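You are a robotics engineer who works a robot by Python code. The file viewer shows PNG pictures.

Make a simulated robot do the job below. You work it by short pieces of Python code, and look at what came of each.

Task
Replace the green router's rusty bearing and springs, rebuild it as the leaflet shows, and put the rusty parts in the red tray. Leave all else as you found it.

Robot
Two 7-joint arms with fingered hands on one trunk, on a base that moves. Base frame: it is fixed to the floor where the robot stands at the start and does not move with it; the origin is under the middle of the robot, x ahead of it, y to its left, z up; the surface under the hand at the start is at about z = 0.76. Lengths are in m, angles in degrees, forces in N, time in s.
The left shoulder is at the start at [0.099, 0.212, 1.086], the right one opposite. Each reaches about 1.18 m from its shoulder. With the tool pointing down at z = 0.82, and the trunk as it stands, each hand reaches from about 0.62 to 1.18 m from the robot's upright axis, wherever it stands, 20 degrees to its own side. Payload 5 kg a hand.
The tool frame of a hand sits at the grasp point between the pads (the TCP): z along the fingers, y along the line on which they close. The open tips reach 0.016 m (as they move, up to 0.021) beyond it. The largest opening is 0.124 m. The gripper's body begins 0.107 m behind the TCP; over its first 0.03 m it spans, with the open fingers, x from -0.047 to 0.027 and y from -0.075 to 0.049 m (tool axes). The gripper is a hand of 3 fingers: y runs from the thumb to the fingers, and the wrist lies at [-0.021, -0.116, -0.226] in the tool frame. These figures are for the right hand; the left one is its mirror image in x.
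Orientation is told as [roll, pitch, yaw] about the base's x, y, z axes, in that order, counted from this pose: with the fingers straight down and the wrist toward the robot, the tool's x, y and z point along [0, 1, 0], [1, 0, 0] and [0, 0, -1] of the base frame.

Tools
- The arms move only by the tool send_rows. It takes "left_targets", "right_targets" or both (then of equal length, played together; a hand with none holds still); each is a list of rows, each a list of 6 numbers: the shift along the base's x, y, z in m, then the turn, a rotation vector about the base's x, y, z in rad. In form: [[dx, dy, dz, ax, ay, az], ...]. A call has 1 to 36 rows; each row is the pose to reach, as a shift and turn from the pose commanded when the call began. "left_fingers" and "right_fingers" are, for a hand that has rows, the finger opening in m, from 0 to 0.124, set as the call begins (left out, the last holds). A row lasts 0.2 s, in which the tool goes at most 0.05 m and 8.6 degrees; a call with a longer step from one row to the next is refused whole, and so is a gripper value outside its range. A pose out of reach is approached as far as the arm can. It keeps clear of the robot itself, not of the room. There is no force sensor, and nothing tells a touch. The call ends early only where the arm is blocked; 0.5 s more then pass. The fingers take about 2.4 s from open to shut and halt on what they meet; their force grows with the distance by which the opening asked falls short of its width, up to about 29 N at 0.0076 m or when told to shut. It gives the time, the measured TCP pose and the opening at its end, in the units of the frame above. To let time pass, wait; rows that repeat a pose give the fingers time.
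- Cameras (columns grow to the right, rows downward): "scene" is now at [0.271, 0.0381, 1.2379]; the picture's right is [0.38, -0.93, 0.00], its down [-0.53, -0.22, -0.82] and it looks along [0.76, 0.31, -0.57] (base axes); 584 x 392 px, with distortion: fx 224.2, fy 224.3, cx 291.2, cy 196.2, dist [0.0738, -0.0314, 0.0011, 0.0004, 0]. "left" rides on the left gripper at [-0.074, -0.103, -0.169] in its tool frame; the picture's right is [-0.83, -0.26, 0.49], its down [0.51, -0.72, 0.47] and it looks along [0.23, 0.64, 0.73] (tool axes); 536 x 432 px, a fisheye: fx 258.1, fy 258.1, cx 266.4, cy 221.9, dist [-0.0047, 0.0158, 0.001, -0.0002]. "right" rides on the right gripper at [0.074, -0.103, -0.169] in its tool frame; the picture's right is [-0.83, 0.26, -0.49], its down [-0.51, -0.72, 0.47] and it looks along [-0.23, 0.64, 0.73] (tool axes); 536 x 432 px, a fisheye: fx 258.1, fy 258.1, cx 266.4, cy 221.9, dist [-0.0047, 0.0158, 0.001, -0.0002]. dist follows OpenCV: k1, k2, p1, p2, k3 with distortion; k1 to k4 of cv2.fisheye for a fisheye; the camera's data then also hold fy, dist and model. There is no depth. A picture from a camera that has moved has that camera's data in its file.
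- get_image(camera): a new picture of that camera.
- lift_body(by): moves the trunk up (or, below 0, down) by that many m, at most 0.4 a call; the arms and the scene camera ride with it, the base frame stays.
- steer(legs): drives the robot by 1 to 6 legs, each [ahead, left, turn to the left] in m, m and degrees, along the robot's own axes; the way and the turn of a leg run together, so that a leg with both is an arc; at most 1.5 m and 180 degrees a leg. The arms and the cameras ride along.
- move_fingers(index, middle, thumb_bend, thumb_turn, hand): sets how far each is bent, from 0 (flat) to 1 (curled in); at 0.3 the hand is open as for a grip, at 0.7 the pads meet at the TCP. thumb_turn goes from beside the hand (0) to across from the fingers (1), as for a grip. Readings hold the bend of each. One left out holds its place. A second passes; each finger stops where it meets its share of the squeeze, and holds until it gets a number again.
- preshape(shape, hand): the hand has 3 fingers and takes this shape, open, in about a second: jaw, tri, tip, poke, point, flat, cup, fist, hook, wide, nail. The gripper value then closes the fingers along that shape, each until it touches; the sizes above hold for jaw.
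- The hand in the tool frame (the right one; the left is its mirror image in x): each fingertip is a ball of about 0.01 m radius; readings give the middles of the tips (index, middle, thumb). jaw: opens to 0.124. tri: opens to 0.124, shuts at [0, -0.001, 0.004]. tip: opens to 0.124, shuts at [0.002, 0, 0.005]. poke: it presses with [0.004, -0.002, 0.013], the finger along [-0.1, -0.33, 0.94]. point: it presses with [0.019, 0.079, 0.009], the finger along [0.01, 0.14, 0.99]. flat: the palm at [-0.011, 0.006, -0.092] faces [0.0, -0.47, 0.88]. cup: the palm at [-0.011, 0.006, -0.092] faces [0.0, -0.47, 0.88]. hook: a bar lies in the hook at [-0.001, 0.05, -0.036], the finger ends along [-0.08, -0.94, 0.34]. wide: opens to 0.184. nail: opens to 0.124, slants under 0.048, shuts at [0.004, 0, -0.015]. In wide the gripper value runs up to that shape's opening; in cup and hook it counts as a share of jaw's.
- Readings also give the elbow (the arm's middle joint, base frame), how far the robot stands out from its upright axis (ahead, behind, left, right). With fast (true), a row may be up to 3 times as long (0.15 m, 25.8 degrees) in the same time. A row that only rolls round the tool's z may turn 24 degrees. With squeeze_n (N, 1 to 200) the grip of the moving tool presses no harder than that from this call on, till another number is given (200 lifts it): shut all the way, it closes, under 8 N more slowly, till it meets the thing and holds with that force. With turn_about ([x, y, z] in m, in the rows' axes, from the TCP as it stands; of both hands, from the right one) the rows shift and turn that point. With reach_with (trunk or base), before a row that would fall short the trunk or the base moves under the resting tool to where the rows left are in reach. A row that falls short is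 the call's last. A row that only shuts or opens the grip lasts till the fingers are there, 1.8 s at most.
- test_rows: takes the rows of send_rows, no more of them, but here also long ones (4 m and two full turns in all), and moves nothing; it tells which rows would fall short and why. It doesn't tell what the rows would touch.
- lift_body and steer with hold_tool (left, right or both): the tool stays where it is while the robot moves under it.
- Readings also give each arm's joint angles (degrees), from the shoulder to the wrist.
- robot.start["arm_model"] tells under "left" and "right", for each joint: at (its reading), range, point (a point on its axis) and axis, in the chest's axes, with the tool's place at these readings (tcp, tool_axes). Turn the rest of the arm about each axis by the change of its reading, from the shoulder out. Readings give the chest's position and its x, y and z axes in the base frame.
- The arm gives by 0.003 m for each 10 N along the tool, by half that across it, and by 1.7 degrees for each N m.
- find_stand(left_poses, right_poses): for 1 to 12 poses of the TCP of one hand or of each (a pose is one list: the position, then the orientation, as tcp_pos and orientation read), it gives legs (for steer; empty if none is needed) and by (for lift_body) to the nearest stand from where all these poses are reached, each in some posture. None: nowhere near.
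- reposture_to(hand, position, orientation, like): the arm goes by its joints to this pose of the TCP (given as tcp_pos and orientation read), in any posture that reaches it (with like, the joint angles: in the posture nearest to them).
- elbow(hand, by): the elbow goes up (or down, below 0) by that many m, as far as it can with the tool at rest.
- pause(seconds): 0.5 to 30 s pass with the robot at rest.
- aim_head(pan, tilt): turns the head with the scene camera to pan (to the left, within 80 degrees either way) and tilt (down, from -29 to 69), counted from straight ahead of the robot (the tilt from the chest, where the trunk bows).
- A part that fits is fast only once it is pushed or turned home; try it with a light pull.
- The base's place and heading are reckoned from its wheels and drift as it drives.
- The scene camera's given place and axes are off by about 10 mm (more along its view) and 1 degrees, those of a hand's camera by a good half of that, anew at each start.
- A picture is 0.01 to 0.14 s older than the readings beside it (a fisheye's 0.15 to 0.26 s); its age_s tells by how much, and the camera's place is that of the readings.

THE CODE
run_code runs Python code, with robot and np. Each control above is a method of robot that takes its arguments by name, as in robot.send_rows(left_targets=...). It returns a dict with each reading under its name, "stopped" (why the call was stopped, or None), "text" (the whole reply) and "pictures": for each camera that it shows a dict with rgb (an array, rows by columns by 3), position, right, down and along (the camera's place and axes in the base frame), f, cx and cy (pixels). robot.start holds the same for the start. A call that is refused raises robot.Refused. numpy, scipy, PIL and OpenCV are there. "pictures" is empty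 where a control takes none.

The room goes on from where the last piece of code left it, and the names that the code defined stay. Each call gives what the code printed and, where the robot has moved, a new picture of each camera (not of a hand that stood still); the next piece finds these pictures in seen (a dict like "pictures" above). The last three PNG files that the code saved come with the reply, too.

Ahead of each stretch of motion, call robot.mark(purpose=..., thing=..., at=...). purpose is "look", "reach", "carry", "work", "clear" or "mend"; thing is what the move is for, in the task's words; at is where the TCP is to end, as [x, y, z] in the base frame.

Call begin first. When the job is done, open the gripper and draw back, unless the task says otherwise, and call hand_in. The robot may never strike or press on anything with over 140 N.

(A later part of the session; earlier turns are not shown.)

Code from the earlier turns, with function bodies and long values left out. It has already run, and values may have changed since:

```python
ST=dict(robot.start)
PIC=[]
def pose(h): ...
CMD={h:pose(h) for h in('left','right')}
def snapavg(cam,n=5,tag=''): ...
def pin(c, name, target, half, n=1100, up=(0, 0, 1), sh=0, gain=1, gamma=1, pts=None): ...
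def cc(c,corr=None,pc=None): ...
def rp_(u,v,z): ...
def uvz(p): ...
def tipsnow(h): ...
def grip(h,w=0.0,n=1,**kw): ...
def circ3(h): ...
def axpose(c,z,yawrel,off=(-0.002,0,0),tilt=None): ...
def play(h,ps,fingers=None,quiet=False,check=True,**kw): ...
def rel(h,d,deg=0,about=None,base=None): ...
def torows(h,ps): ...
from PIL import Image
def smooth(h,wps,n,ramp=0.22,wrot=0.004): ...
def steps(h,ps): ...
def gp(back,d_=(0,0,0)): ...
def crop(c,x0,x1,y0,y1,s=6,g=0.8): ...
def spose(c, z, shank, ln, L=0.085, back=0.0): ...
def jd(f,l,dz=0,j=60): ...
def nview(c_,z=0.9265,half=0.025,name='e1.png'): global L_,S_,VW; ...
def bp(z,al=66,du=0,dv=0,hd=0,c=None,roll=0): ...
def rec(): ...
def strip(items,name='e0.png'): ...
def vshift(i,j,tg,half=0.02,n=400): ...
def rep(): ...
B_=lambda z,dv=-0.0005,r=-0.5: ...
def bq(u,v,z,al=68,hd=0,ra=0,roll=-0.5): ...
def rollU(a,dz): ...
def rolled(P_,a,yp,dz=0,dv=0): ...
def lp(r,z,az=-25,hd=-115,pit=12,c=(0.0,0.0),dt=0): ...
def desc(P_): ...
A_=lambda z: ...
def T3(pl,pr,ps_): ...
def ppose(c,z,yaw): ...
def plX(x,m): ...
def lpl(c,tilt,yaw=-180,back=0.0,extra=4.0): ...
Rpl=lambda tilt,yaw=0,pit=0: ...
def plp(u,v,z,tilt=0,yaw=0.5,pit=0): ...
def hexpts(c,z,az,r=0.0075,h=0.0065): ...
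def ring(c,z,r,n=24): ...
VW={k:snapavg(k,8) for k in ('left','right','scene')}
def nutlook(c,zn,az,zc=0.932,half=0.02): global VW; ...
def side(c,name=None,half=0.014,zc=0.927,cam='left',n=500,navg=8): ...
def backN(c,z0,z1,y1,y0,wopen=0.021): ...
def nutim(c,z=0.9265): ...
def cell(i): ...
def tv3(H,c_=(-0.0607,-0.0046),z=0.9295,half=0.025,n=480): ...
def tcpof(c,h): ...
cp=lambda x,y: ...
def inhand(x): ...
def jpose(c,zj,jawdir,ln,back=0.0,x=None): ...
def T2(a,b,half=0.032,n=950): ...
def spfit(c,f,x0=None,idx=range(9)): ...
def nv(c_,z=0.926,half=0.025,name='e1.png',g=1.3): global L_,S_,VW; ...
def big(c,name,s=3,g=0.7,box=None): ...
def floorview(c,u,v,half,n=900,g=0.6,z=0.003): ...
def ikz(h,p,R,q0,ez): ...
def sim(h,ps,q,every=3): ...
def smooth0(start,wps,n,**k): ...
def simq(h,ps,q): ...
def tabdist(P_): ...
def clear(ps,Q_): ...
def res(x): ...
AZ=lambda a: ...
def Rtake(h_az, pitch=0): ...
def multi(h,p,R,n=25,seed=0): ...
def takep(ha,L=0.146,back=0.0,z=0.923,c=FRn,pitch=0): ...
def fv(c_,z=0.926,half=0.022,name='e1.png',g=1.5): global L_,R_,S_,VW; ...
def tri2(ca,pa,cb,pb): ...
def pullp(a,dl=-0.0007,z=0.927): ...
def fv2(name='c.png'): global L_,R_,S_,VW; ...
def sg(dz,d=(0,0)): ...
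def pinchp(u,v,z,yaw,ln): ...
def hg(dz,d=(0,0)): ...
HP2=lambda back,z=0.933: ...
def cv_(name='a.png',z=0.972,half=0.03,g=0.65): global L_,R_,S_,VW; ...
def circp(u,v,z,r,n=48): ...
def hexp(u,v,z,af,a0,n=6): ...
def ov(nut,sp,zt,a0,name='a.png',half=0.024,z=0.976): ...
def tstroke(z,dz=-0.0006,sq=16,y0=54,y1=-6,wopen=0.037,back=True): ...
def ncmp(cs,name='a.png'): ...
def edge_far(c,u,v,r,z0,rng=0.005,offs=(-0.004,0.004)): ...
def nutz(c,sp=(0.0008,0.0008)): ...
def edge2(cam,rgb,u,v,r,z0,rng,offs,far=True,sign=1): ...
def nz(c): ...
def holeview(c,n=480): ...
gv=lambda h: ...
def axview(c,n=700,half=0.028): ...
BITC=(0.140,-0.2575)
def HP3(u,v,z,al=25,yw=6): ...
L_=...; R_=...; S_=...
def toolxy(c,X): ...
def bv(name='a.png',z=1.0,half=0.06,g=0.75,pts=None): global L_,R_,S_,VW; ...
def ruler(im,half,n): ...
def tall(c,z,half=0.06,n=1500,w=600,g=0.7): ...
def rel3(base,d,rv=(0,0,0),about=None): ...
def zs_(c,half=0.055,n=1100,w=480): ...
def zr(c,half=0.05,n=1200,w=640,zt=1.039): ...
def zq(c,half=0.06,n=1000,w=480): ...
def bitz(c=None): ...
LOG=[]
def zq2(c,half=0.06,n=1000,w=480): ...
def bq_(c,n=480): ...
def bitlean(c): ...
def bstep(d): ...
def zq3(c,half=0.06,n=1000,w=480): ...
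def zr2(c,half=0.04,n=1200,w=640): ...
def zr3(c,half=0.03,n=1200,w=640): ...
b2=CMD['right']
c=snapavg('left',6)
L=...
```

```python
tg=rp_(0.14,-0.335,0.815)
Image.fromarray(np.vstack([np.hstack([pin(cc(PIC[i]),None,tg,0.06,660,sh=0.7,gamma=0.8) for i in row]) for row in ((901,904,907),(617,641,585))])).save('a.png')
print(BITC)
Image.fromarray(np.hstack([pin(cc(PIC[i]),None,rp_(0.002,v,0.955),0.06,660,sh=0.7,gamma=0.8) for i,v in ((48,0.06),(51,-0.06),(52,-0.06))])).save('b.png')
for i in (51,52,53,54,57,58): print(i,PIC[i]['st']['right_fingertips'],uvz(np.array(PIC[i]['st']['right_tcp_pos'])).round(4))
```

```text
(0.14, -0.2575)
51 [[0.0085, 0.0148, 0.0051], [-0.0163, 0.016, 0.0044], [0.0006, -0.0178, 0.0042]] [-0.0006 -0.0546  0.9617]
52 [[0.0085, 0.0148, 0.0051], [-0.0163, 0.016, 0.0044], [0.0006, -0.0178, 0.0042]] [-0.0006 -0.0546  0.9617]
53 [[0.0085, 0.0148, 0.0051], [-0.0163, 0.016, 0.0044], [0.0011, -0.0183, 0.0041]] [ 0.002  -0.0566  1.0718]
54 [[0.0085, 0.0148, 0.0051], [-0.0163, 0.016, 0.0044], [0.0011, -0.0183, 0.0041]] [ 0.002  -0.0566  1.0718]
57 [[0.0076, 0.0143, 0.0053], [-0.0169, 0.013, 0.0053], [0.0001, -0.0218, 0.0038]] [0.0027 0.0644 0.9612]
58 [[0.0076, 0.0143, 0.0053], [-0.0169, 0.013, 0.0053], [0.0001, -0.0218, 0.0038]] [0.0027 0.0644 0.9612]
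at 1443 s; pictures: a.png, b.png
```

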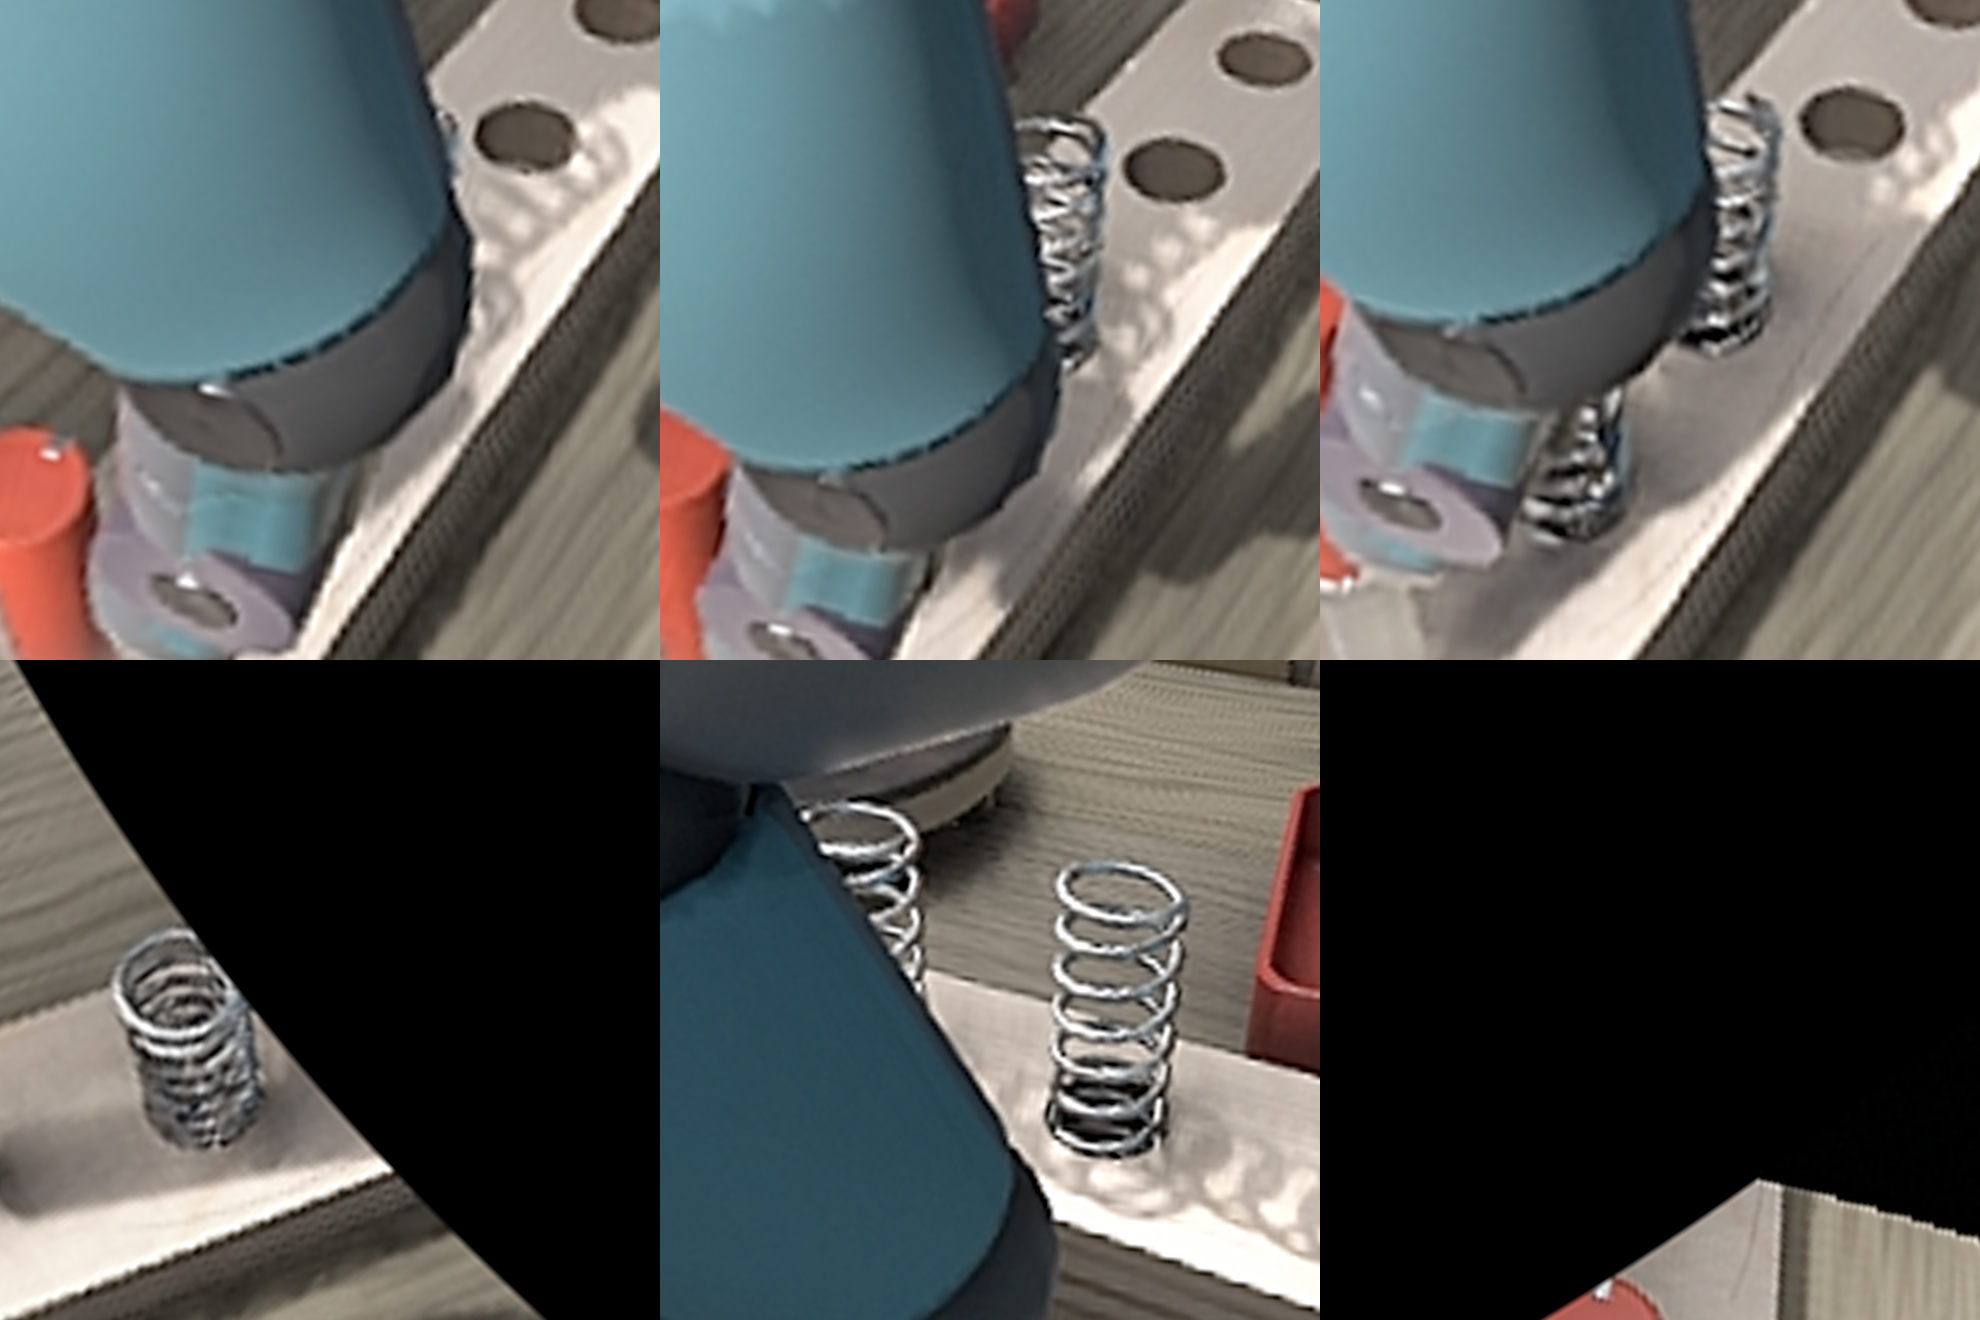

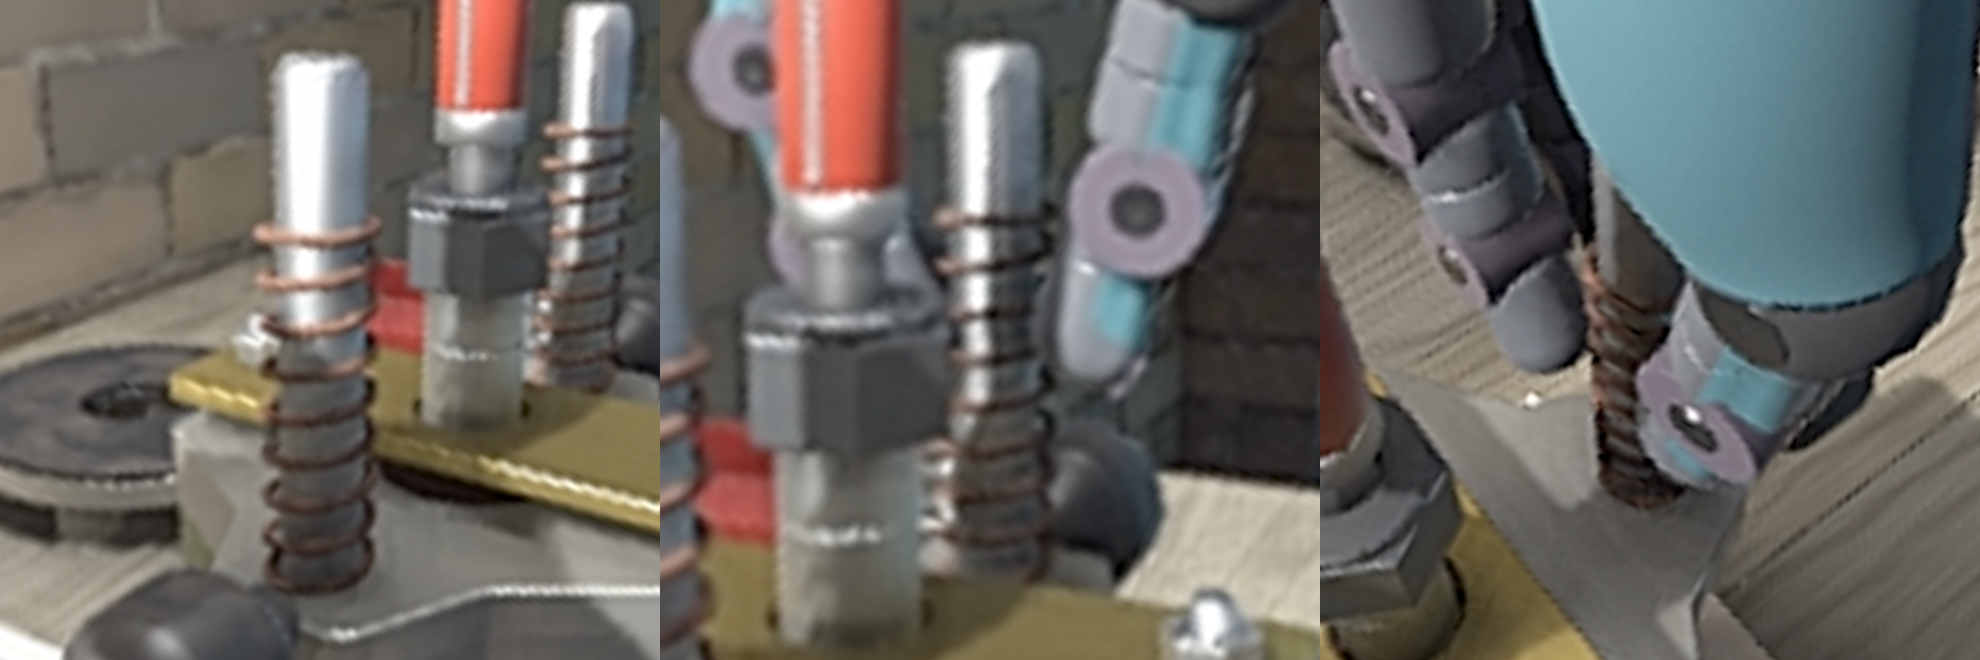

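```python
Sn=snapavg('scene',8); Ln=snapavg('left',6)
def spr(u,v,zt=0.836,z0=0.793,r=0.0105): return np.vstack([circp(u,v,zt,r,20),circp(u,v,z0,r,20)])
pts=np.vstack([spr(0.14,-0.31),spr(0.14,-0.36)])
tg=rp_(0.14,-0.335,0.815)
Image.fromarray(np.vstack([np.hstack([pin(cc(c),None,tg,0.055,660,sh=0.7,gamma=0.8,pts=pts) for c in row]) for row in ((Sn,PIC[904],PIC[907]),(PIC[617],PIC[641],PIC[304]))])).save('a.png')
```

```text
at 1443 s; pictures: a.png
```

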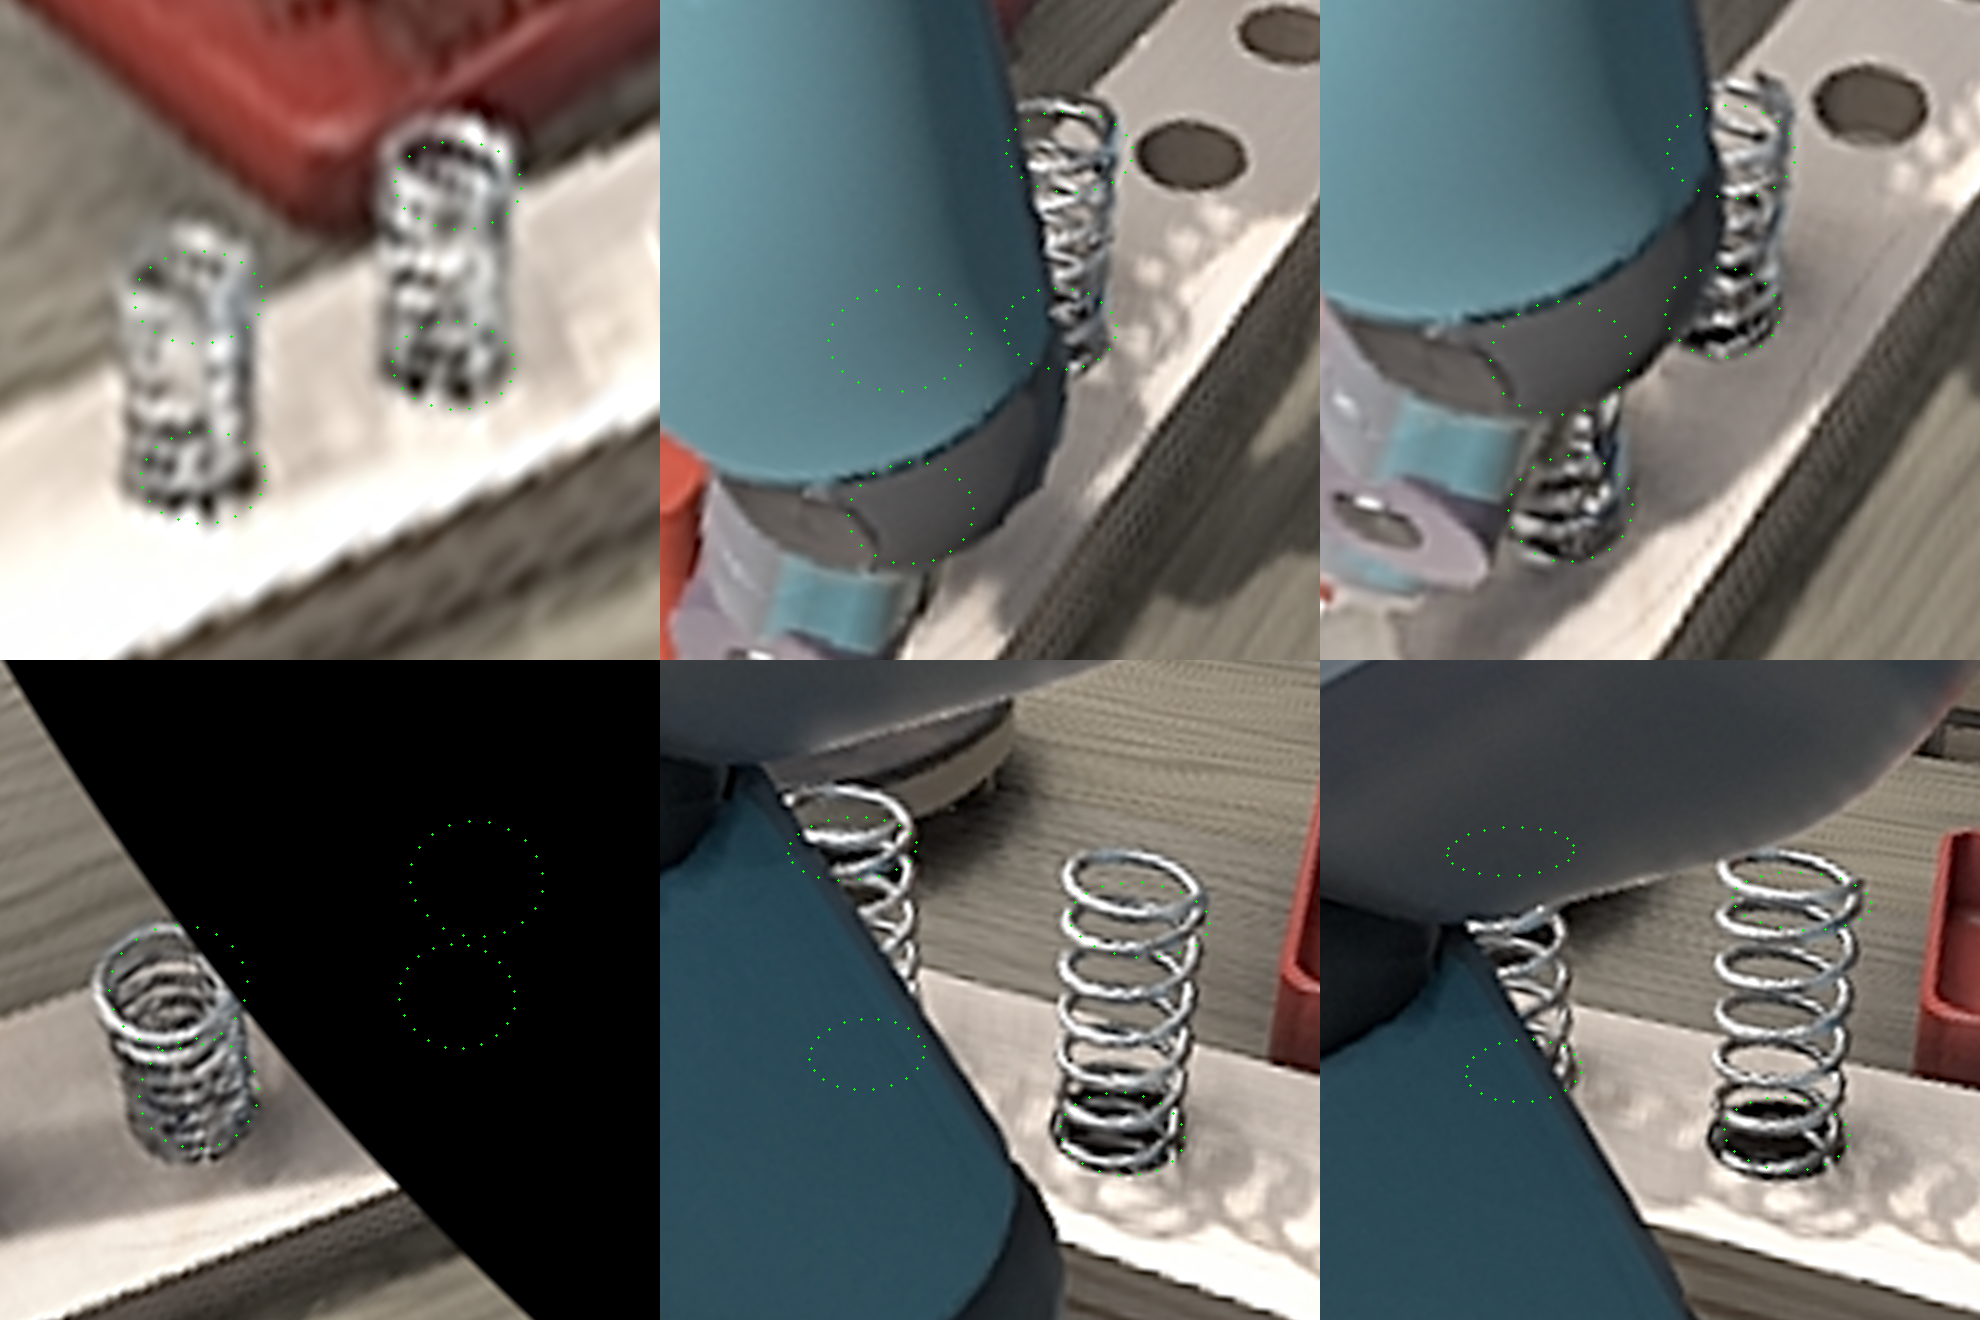

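```python
print([uvz(t).round(3) for t in tipsnow('left')])
SPA=(0.14,-0.3087); SPB=(0.14,-0.359); OFS=(-0.003,0,0)
p0,R0=CMD['right']
pr=smooth('right',[(p0+[0,0,0.03],R0),axpose((0.008,-0.015),1.072,0,OFS),axpose((0.07,-0.14),1.04,0,OFS),axpose((0.128,-0.285),0.94,0,OFS),axpose(SPA,0.868,0,OFS)],22,ramp=0.24,wrot=0.003)
print(steps('right',pr)); q=sim('right',pr,ST['right_joint angles'],3)
for p,R in pr[:9]: print(uvz(p).round(3))
print(robot.test_rows(right_targets=torows('right',pr))['text'][:300])
print(ST['chest position'],ST['trunk travel left (down, up)'])
```

```text
[array([0.045, 0.139, 0.967]), array([0.134, 0.164, 0.958]), array([-0.016,  0.146,  0.968])]
(np.float64(0.029), np.float64(0.4))
[125.  18. -96. 126.  57. -88.  99.] 0.0 elb [-0.11 -0.46  1.3 ] wr [-0.12 -0.02  1.25] tcp [-0.    0.    1.02] yaw 0
[128.  20. -93. 125.  62. -88.  96.] 0.0 elb [-0.12 -0.47  1.33] wr [-0.11 -0.03  1.29] tcp [ 0.   -0.    1.07] yaw 0
[127.  28. -94. 124.  61. -84.  89.] 0.0 elb [-0.15 -0.52  1.32] wr [-0.08 -0.09  1.29] tcp [ 0.04 -0.07  1.06] yaw -0
[125.  36. -96. 122.  59. -78.  81.] 0.0 elb [-0.19 -0.58  1.3 ] wr [-0.04 -0.16  1.26] tcp [ 0.07 -0.14  1.04] yaw -0
[123.  43. -98. 119.  56. -71.  74.] 0.0 elb [-0.23 -0.62  1.27] wr [-0.02 -0.23  1.23] tcp [ 0.1  -0.21  1.  ] yaw -0
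[ 120.   47. -101.  115.   53.  -64.   68.] 0.0 elb [-0.26 -0.64  1.25] wr [ 0.01 -0.29  1.18] tcp [ 0.12 -0.27  0.96] yaw -0
[ 115.   48. -103.  111.   49.  -59.   67.] 0.0 elb [-0.26 -0.65  1.22] wr [ 0.02 -0.32  1.12] tcp [ 0.14 -0.3   0.9 ] yaw -0
[ 113.   48. -103.  110.   47.  -57.   68.] 0.0 elb [-0.26 -0.65  1.21] wr [ 0.02 -0.33  1.09] tcp [ 0.14 -0.31  0.87] yaw -0
[-0.004  0.004  1.023]
[-0.004  0.004  1.033]
[-0.004  0.004  1.048]
[ 0.003 -0.005  1.068]
[ 0.015 -0.022  1.071]
[ 0.027 -0.043  1.068]
[ 0.038 -0.067  1.063]
[ 0.05  -0.093  1.055]
[ 0.061 -0.117  1.047]
every row is in reach
right fingertips at the last pose, as now bent (base frame): [[0.78, -0.119, 0.864], [0.785, -0.143, 0.864], [0.723, -0.139, 0.866]]
[0.0537, -0.0003, 1.2491] [-0.434, 0.129]
at 1443 s; pictures: scene
```

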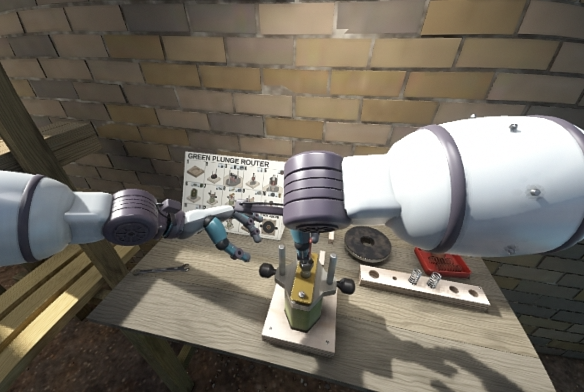

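```python
robot.mark(purpose='reach',thing='new spring',at=[float(x) for x in axpose(SPA,0.824,0,OFS)[0]])
play('right',pr)
Rn=snapavg('right',6); Sn=snapavg('scene',6); Ln=snapavg('left',6)
pts=np.vstack([spr(*SPA,0.842),spr(*SPB,0.842)])
Image.fromarray(np.hstack([pin(cc(c),None,rp_(*SPA,0.83),0.05,660,sh=0.7,gamma=0.8,pts=pts) for c in (Rn,Sn,Ln)])).save('a.png')
print([uvz(t).round(4) for t in tipsnow('right')],bitz(Ln))
```

```text
right [0.7535, -0.1345, 0.8697] [0.3, -0.1, 10.6] w 0.0416 q [112.4, 47.7, -102.7, 109.4, 46.8, -56.4, 67.1] elb [0.4191, -0.5406, 1.2085] t 1448.2  
[array([ 0.1721, -0.2974,  0.8646]), array([ 0.1721, -0.3212,  0.8645]), array([ 0.112 , -0.3067,  0.8667])] (np.float64(989.5), np.float64(970.3), np.float64(19.2))
at 1448 s; pictures: scene, right, a.png
```

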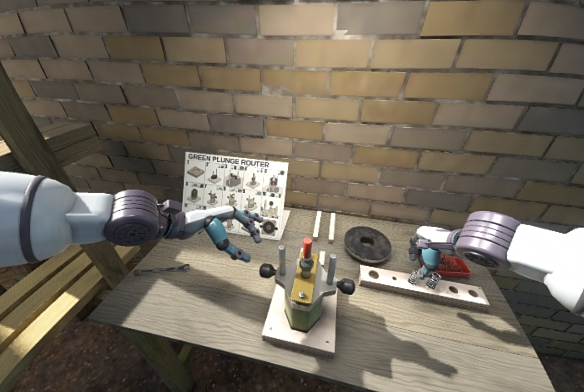

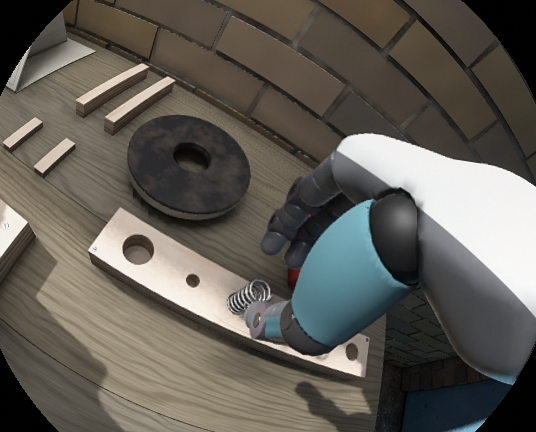

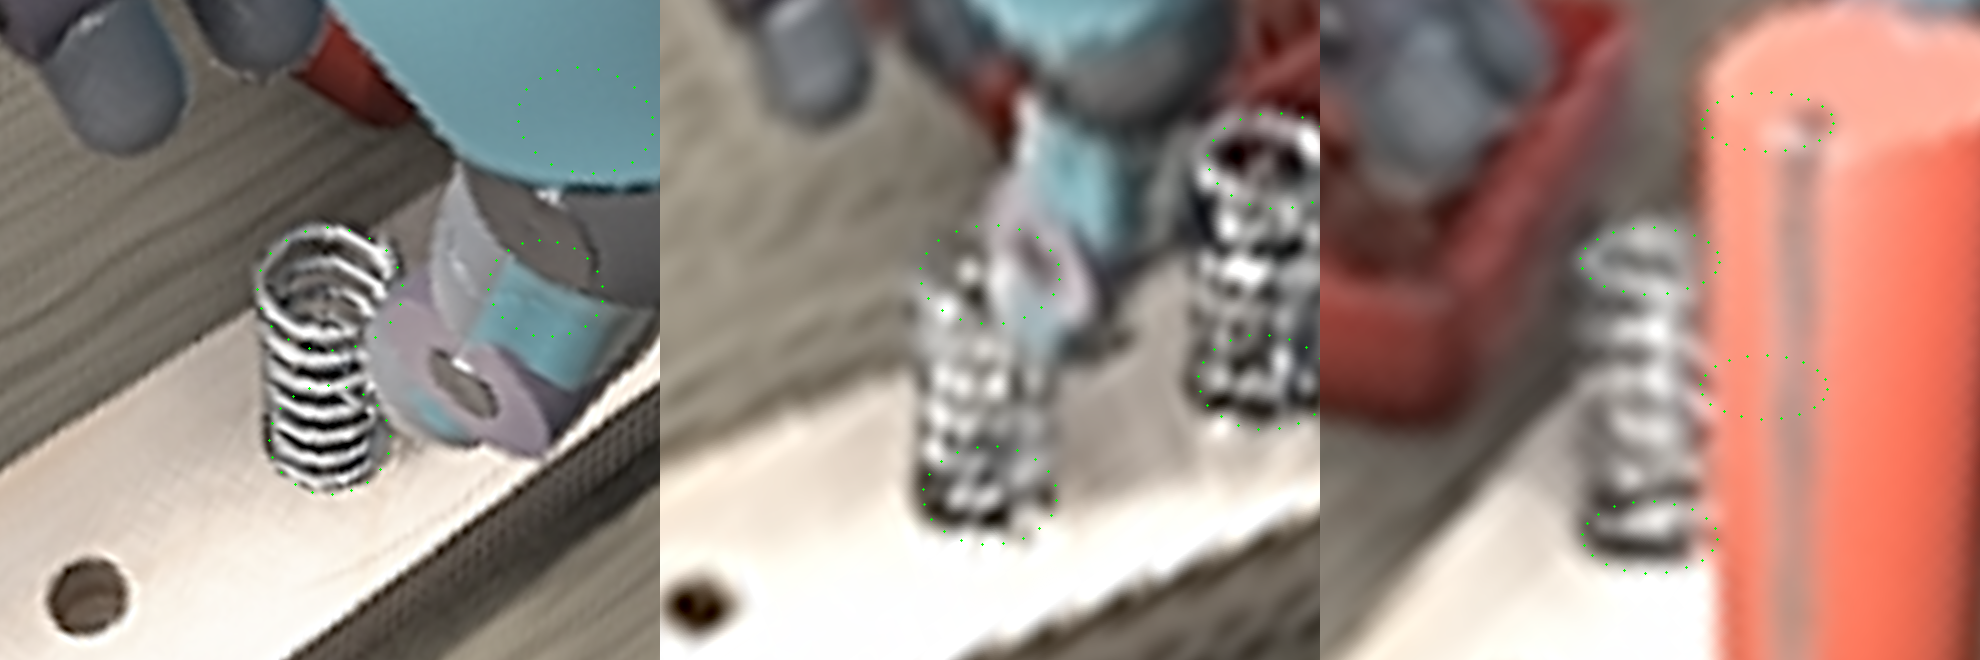

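```python
b=CMD['right']
play('right',[rel('right',d,0,None,b) for d in ((-0.2,0.1,-3),(-0.5,0.3,-12),(-0.8,0.5,-24),(-0.8,0.5,-35),(-0.8,0.5,-42),(-0.8,0.5,-45))],quiet=True)
grip('right',0,squeeze_n=12); print(circ3('right'))
G1={k:snapavg(k,4) for k in ('scene','right')}
b=CMD['right']
robot.mark(purpose='carry',thing='new spring',at=[float(x) for x in axpose((0.002,0.0605),0.96,0,OFS)[0]])
play('right',[rel('right',(0,0,d),0,None,b) for d in (2,7,15,24,33,42)]); print(circ3('right'),ST['right_fingertips'])
G2={k:snapavg(k,4) for k in ('left','scene','right')}
Image.fromarray(np.hstack([pin(cc(c),None,rp_(*SPA,0.84),0.06,660,sh=0.7,gamma=0.8) for c in (G1['right'],G2['right'],G2['scene'])])).save('a.png')
```

```text
right [0.7518, -0.133, 0.8253] [0.3, -0.1, 10.6] w 0.0128 q [109.3, 46.7, -103.8, 107.5, 42.8, -54.2, 69.1] elb [0.4217, -0.5372, 1.187] t 1451.8  
[[0.0094, 0.0125, 0.005], [-0.0158, 0.0129, 0.0052], [-0.0006, -0.0201, 0.0029]] give [1.8 0.9 2.3]
(array([-3.4238, -1.4001]), np.float64(18.9), array([ 139.7727, -308.0674,  820.913 ]))
right [0.7508, -0.1334, 0.8672] [0.3, -0.1, 10.6] w 0.0124 q [112.7, 47.8, -103.0, 109.6, 46.6, -56.3, 67.4] elb [0.4159, -0.5428, 1.2054] t 1453.4  
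(array([-4.045 , -1.8841]), np.float64(18.5), array([ 138.2322, -308.8977,  862.7756])) [[0.0074, 0.0127, 0.005], [-0.0161, 0.0122, 0.0053], [-0.0006, -0.0201, 0.0029]]
at 1453 s; pictures: scene, right, a.png
```

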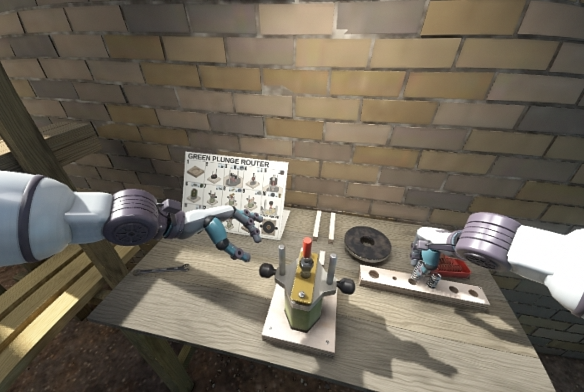

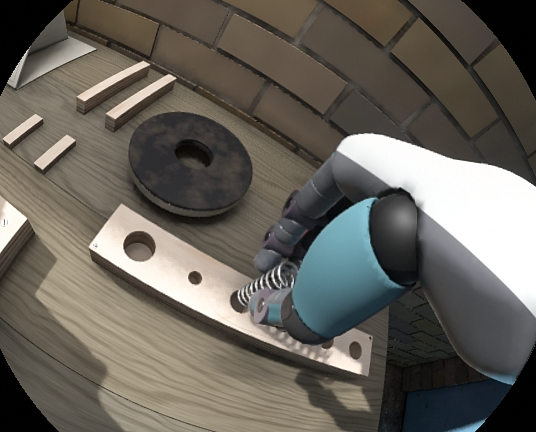

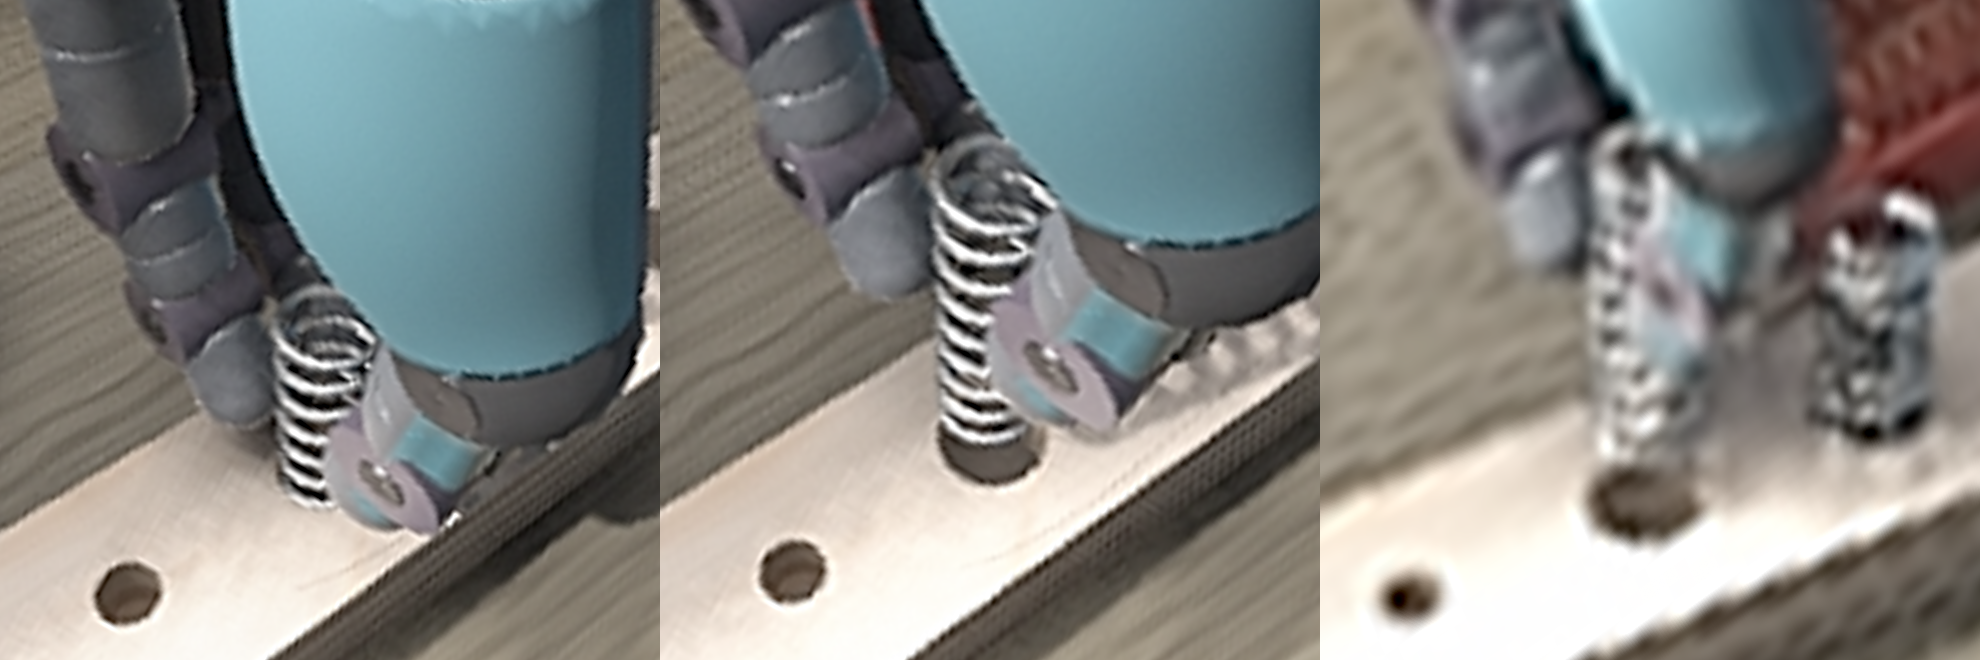

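```python
OFS=(-0.0038,-0.0015,0); CL=(0.002,0.0605); CR=(0.002,-0.0595)
pr=smooth('right',[axpose((0.138,-0.295),0.92,0,OFS),axpose((0.12,-0.2),1.02,0,OFS),axpose((0.075,-0.05),1.085,0,OFS),axpose((0.04,0.035),1.088,0,OFS),axpose((0.006,0.059),1.08,0,OFS),axpose(CL,1.068,0,OFS)],24,ramp=0.26); print(steps('right',pr))
sim('right',pr,ST['right_joint angles'],4)
t=robot.test_rows(right_targets=torows('right',pr))['text']; print(t[:400])
print(np.array([uvz(p) for p,R in pr[10:]]).round(3))
```

```text
(np.float64(0.029), np.float64(0.0))
[ 113.   48. -103.  110.   46.  -57.   68.] 0.0 elb [-0.26 -0.65  1.21] wr [ 0.02 -0.33  1.09] tcp [ 0.14 -0.3   0.87] yaw -0
[ 117.   47. -101.  112.   52.  -61.   67.] 0.0 elb [-0.26 -0.64  1.23] wr [ 0.02 -0.31  1.15] tcp [ 0.14 -0.29  0.93] yaw -0
[123.  41. -98. 116.  57. -70.  71.] 0.0 elb [-0.22 -0.61  1.27] wr [ 0.01 -0.23  1.23] tcp [ 0.13 -0.21  1.01] yaw -0
[127.  32. -95. 117.  61. -78.  79.] 0.0 elb [-0.17 -0.56  1.31] wr [-0.01 -0.14  1.29] tcp [ 0.1  -0.12  1.06] yaw -0
[129.  21. -93. 117.  63. -84.  88.] 0.0 elb [-0.13 -0.48  1.33] wr [-0.05 -0.04  1.31] tcp [ 0.07 -0.02  1.09] yaw -0
[129.  12. -92. 118.  64. -89.  97.] 0.0 elb [-0.1  -0.4   1.34] wr [-0.1   0.04  1.31] tcp [0.01 0.06 1.08] yaw -0
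[129.  11. -93. 119.  63. -90.  99.] 0.0 elb [-0.09 -0.4   1.33] wr [-0.11  0.04  1.29] tcp [0.   0.06 1.07] yaw -0
every row is in reach
right fingertips at the last pose, as now bent (base frame): [[0.56, 0.215, 1.064], [0.565, 0.192, 1.064], [0.53, 0.201, 1.066]]
[[ 0.115 -0.169  1.037]
 [ 0.108 -0.146  1.051]
 [ 0.101 -0.122  1.063]
 [ 0.093 -0.097  1.074]
 [ 0.085 -0.071  1.081]
 [ 0.077 -0.046  1.085]
 [ 0.068 -0.02   1.086]
 [ 0.059  0.007  1.087]
 [ 0.048  0.031  1.088]
 [ 0.032  0.048  1.087]
 [ 0.014  0.06   1.083]
 [ 0.006  0.063  1.078]
 [ 0.004  0.064  1.07 ]
 [ 0.004  0.064  1.068]]
at 1453 s; pictures: scene
```

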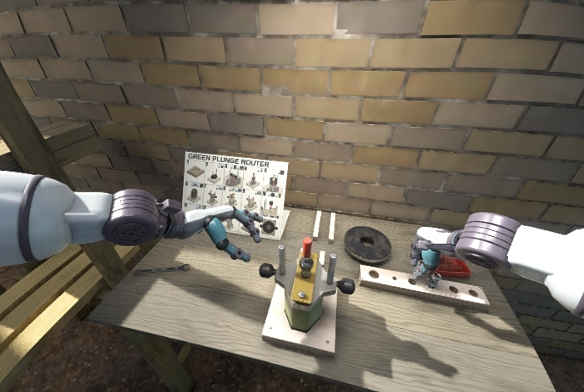

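```python
play('right',pr); print(circ3('right'),ST['right_fingertips'])
def sv(C,name='a.png',z=1.015,half=0.04,zb=None,g=0.75):
    global VW,L_,S_,R_
    VW={k:snapavg(k,6) for k in ('left','right','scene')}; L_,R_,S_=[cc(VW[k]) for k in ('left','right','scene')]
    zb=pose('right')[0][2]-0.056 if zb is None else zb
    pts=np.vstack([circp(*C,1.004,0.008,16),circp(*C,zb,0.0105,24)])
    Image.fromarray(np.hstack([pin(c,None,rp_(*C,z),half,660,sh=0.7,gamma=g,pts=pts) for c in (L_,R_,S_)])).save(name); return VW
sv(CL);
```

```text
right [0.5501, 0.2068, 1.069] [0.3, -0.1, 10.6] w 0.0139 q [126.8, 11.0, -91.2, 119.3, 61.9, -90.8, 98.3] elb [0.5404, -0.269, 1.3224] t 1458.8  
(array([-3.7175, -1.727 ]), np.float64(18.6), array([   3.694 ,   62.7419, 1064.8776])) [[0.0082, 0.0126, 0.0041], [-0.0161, 0.0122, 0.0053], [-0.0006, -0.0201, 0.0029]]
at 1459 s; pictures: scene, right, a.png
```

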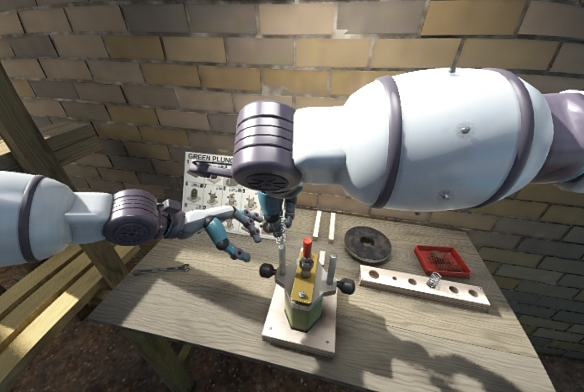

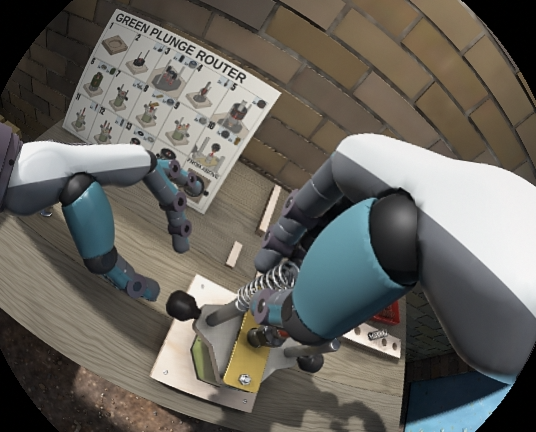

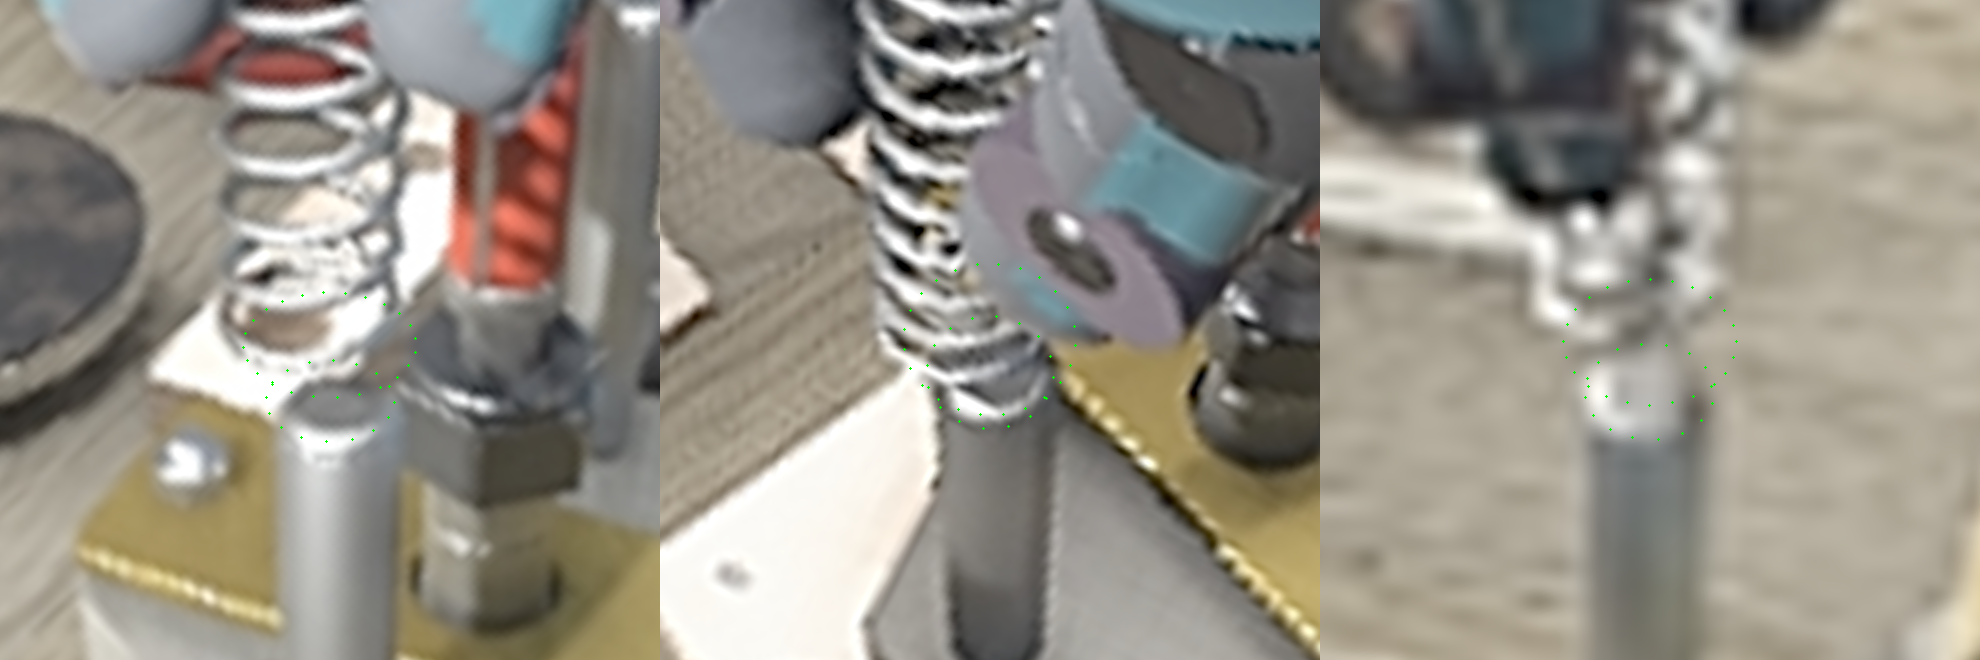

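```python
b=CMD['right']
play('right',[rel('right',d,0,None,b) for d in ((-1.3,-1.5,-1.2),(-2.7,-3.2,-3.5),(-3.0,-3.5,-6))]); print(circ3('right'))
sv(CL,z=1.01,half=0.03);
```

```text
right [0.5465, 0.2017, 1.0627] [0.3, -0.1, 10.6] w 0.0139 q [126.4, 11.5, -91.6, 120.2, 61.3, -90.8, 98.7] elb [0.5412, -0.2711, 1.3152] t 1459.6  
(array([-3.7175, -1.727 ]), np.float64(18.6), array([  -0.7828,   58.3912, 1058.5776]))
at 1460 s; pictures: scene, right, a.png
```

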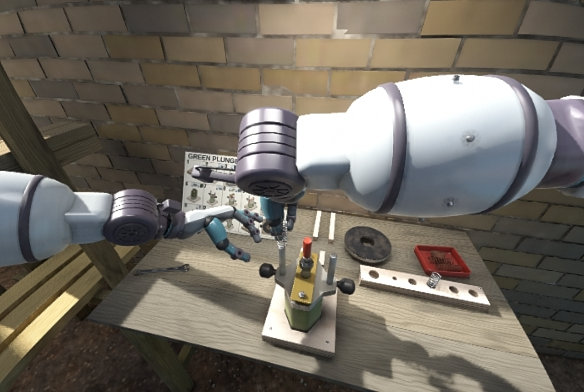

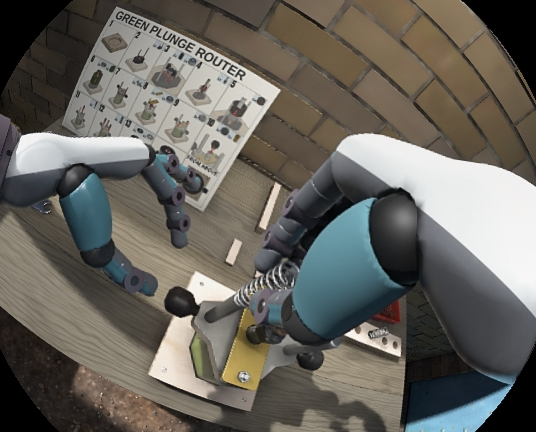

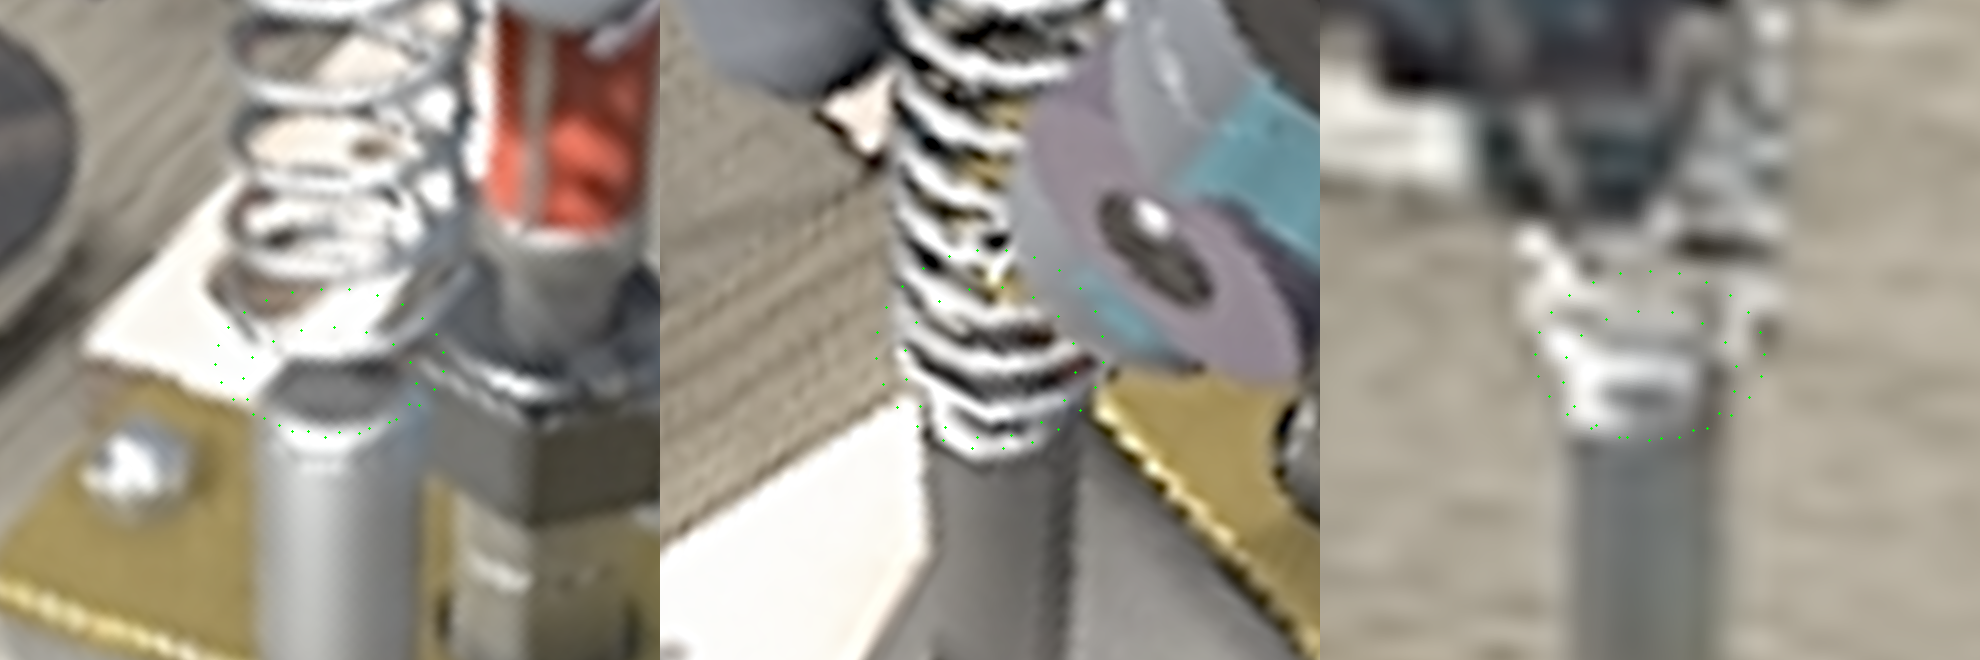

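```python
b=CMD['right']
play('right',[rel('right',(0.1,0,d),0,None,b) for d in (-1.5,-4.5,-8,-12,-17,-23,-28)]); print(circ3('right'),((pose('right')[0]-CMD['right'][0])*1000).round(1))
sv(CL,z=1.005,half=0.045,zb=pose('right')[0][2]-0.051);
```

```text
right [0.5475, 0.2022, 1.0354] [0.3, -0.1, 10.6] w 0.0128 q [128.2, 11.1, -95.4, 120.5, 60.6, -87.9, 101.2] elb [0.5425, -0.2708, 1.3179] t 1461.5  
(array([-2.6177, -1.6256]), np.float64(19.3), array([   0.3944,   59.8009, 1030.8169])) [1.1 1.8 1.4]
at 1461 s; pictures: scene, right, a.png
```

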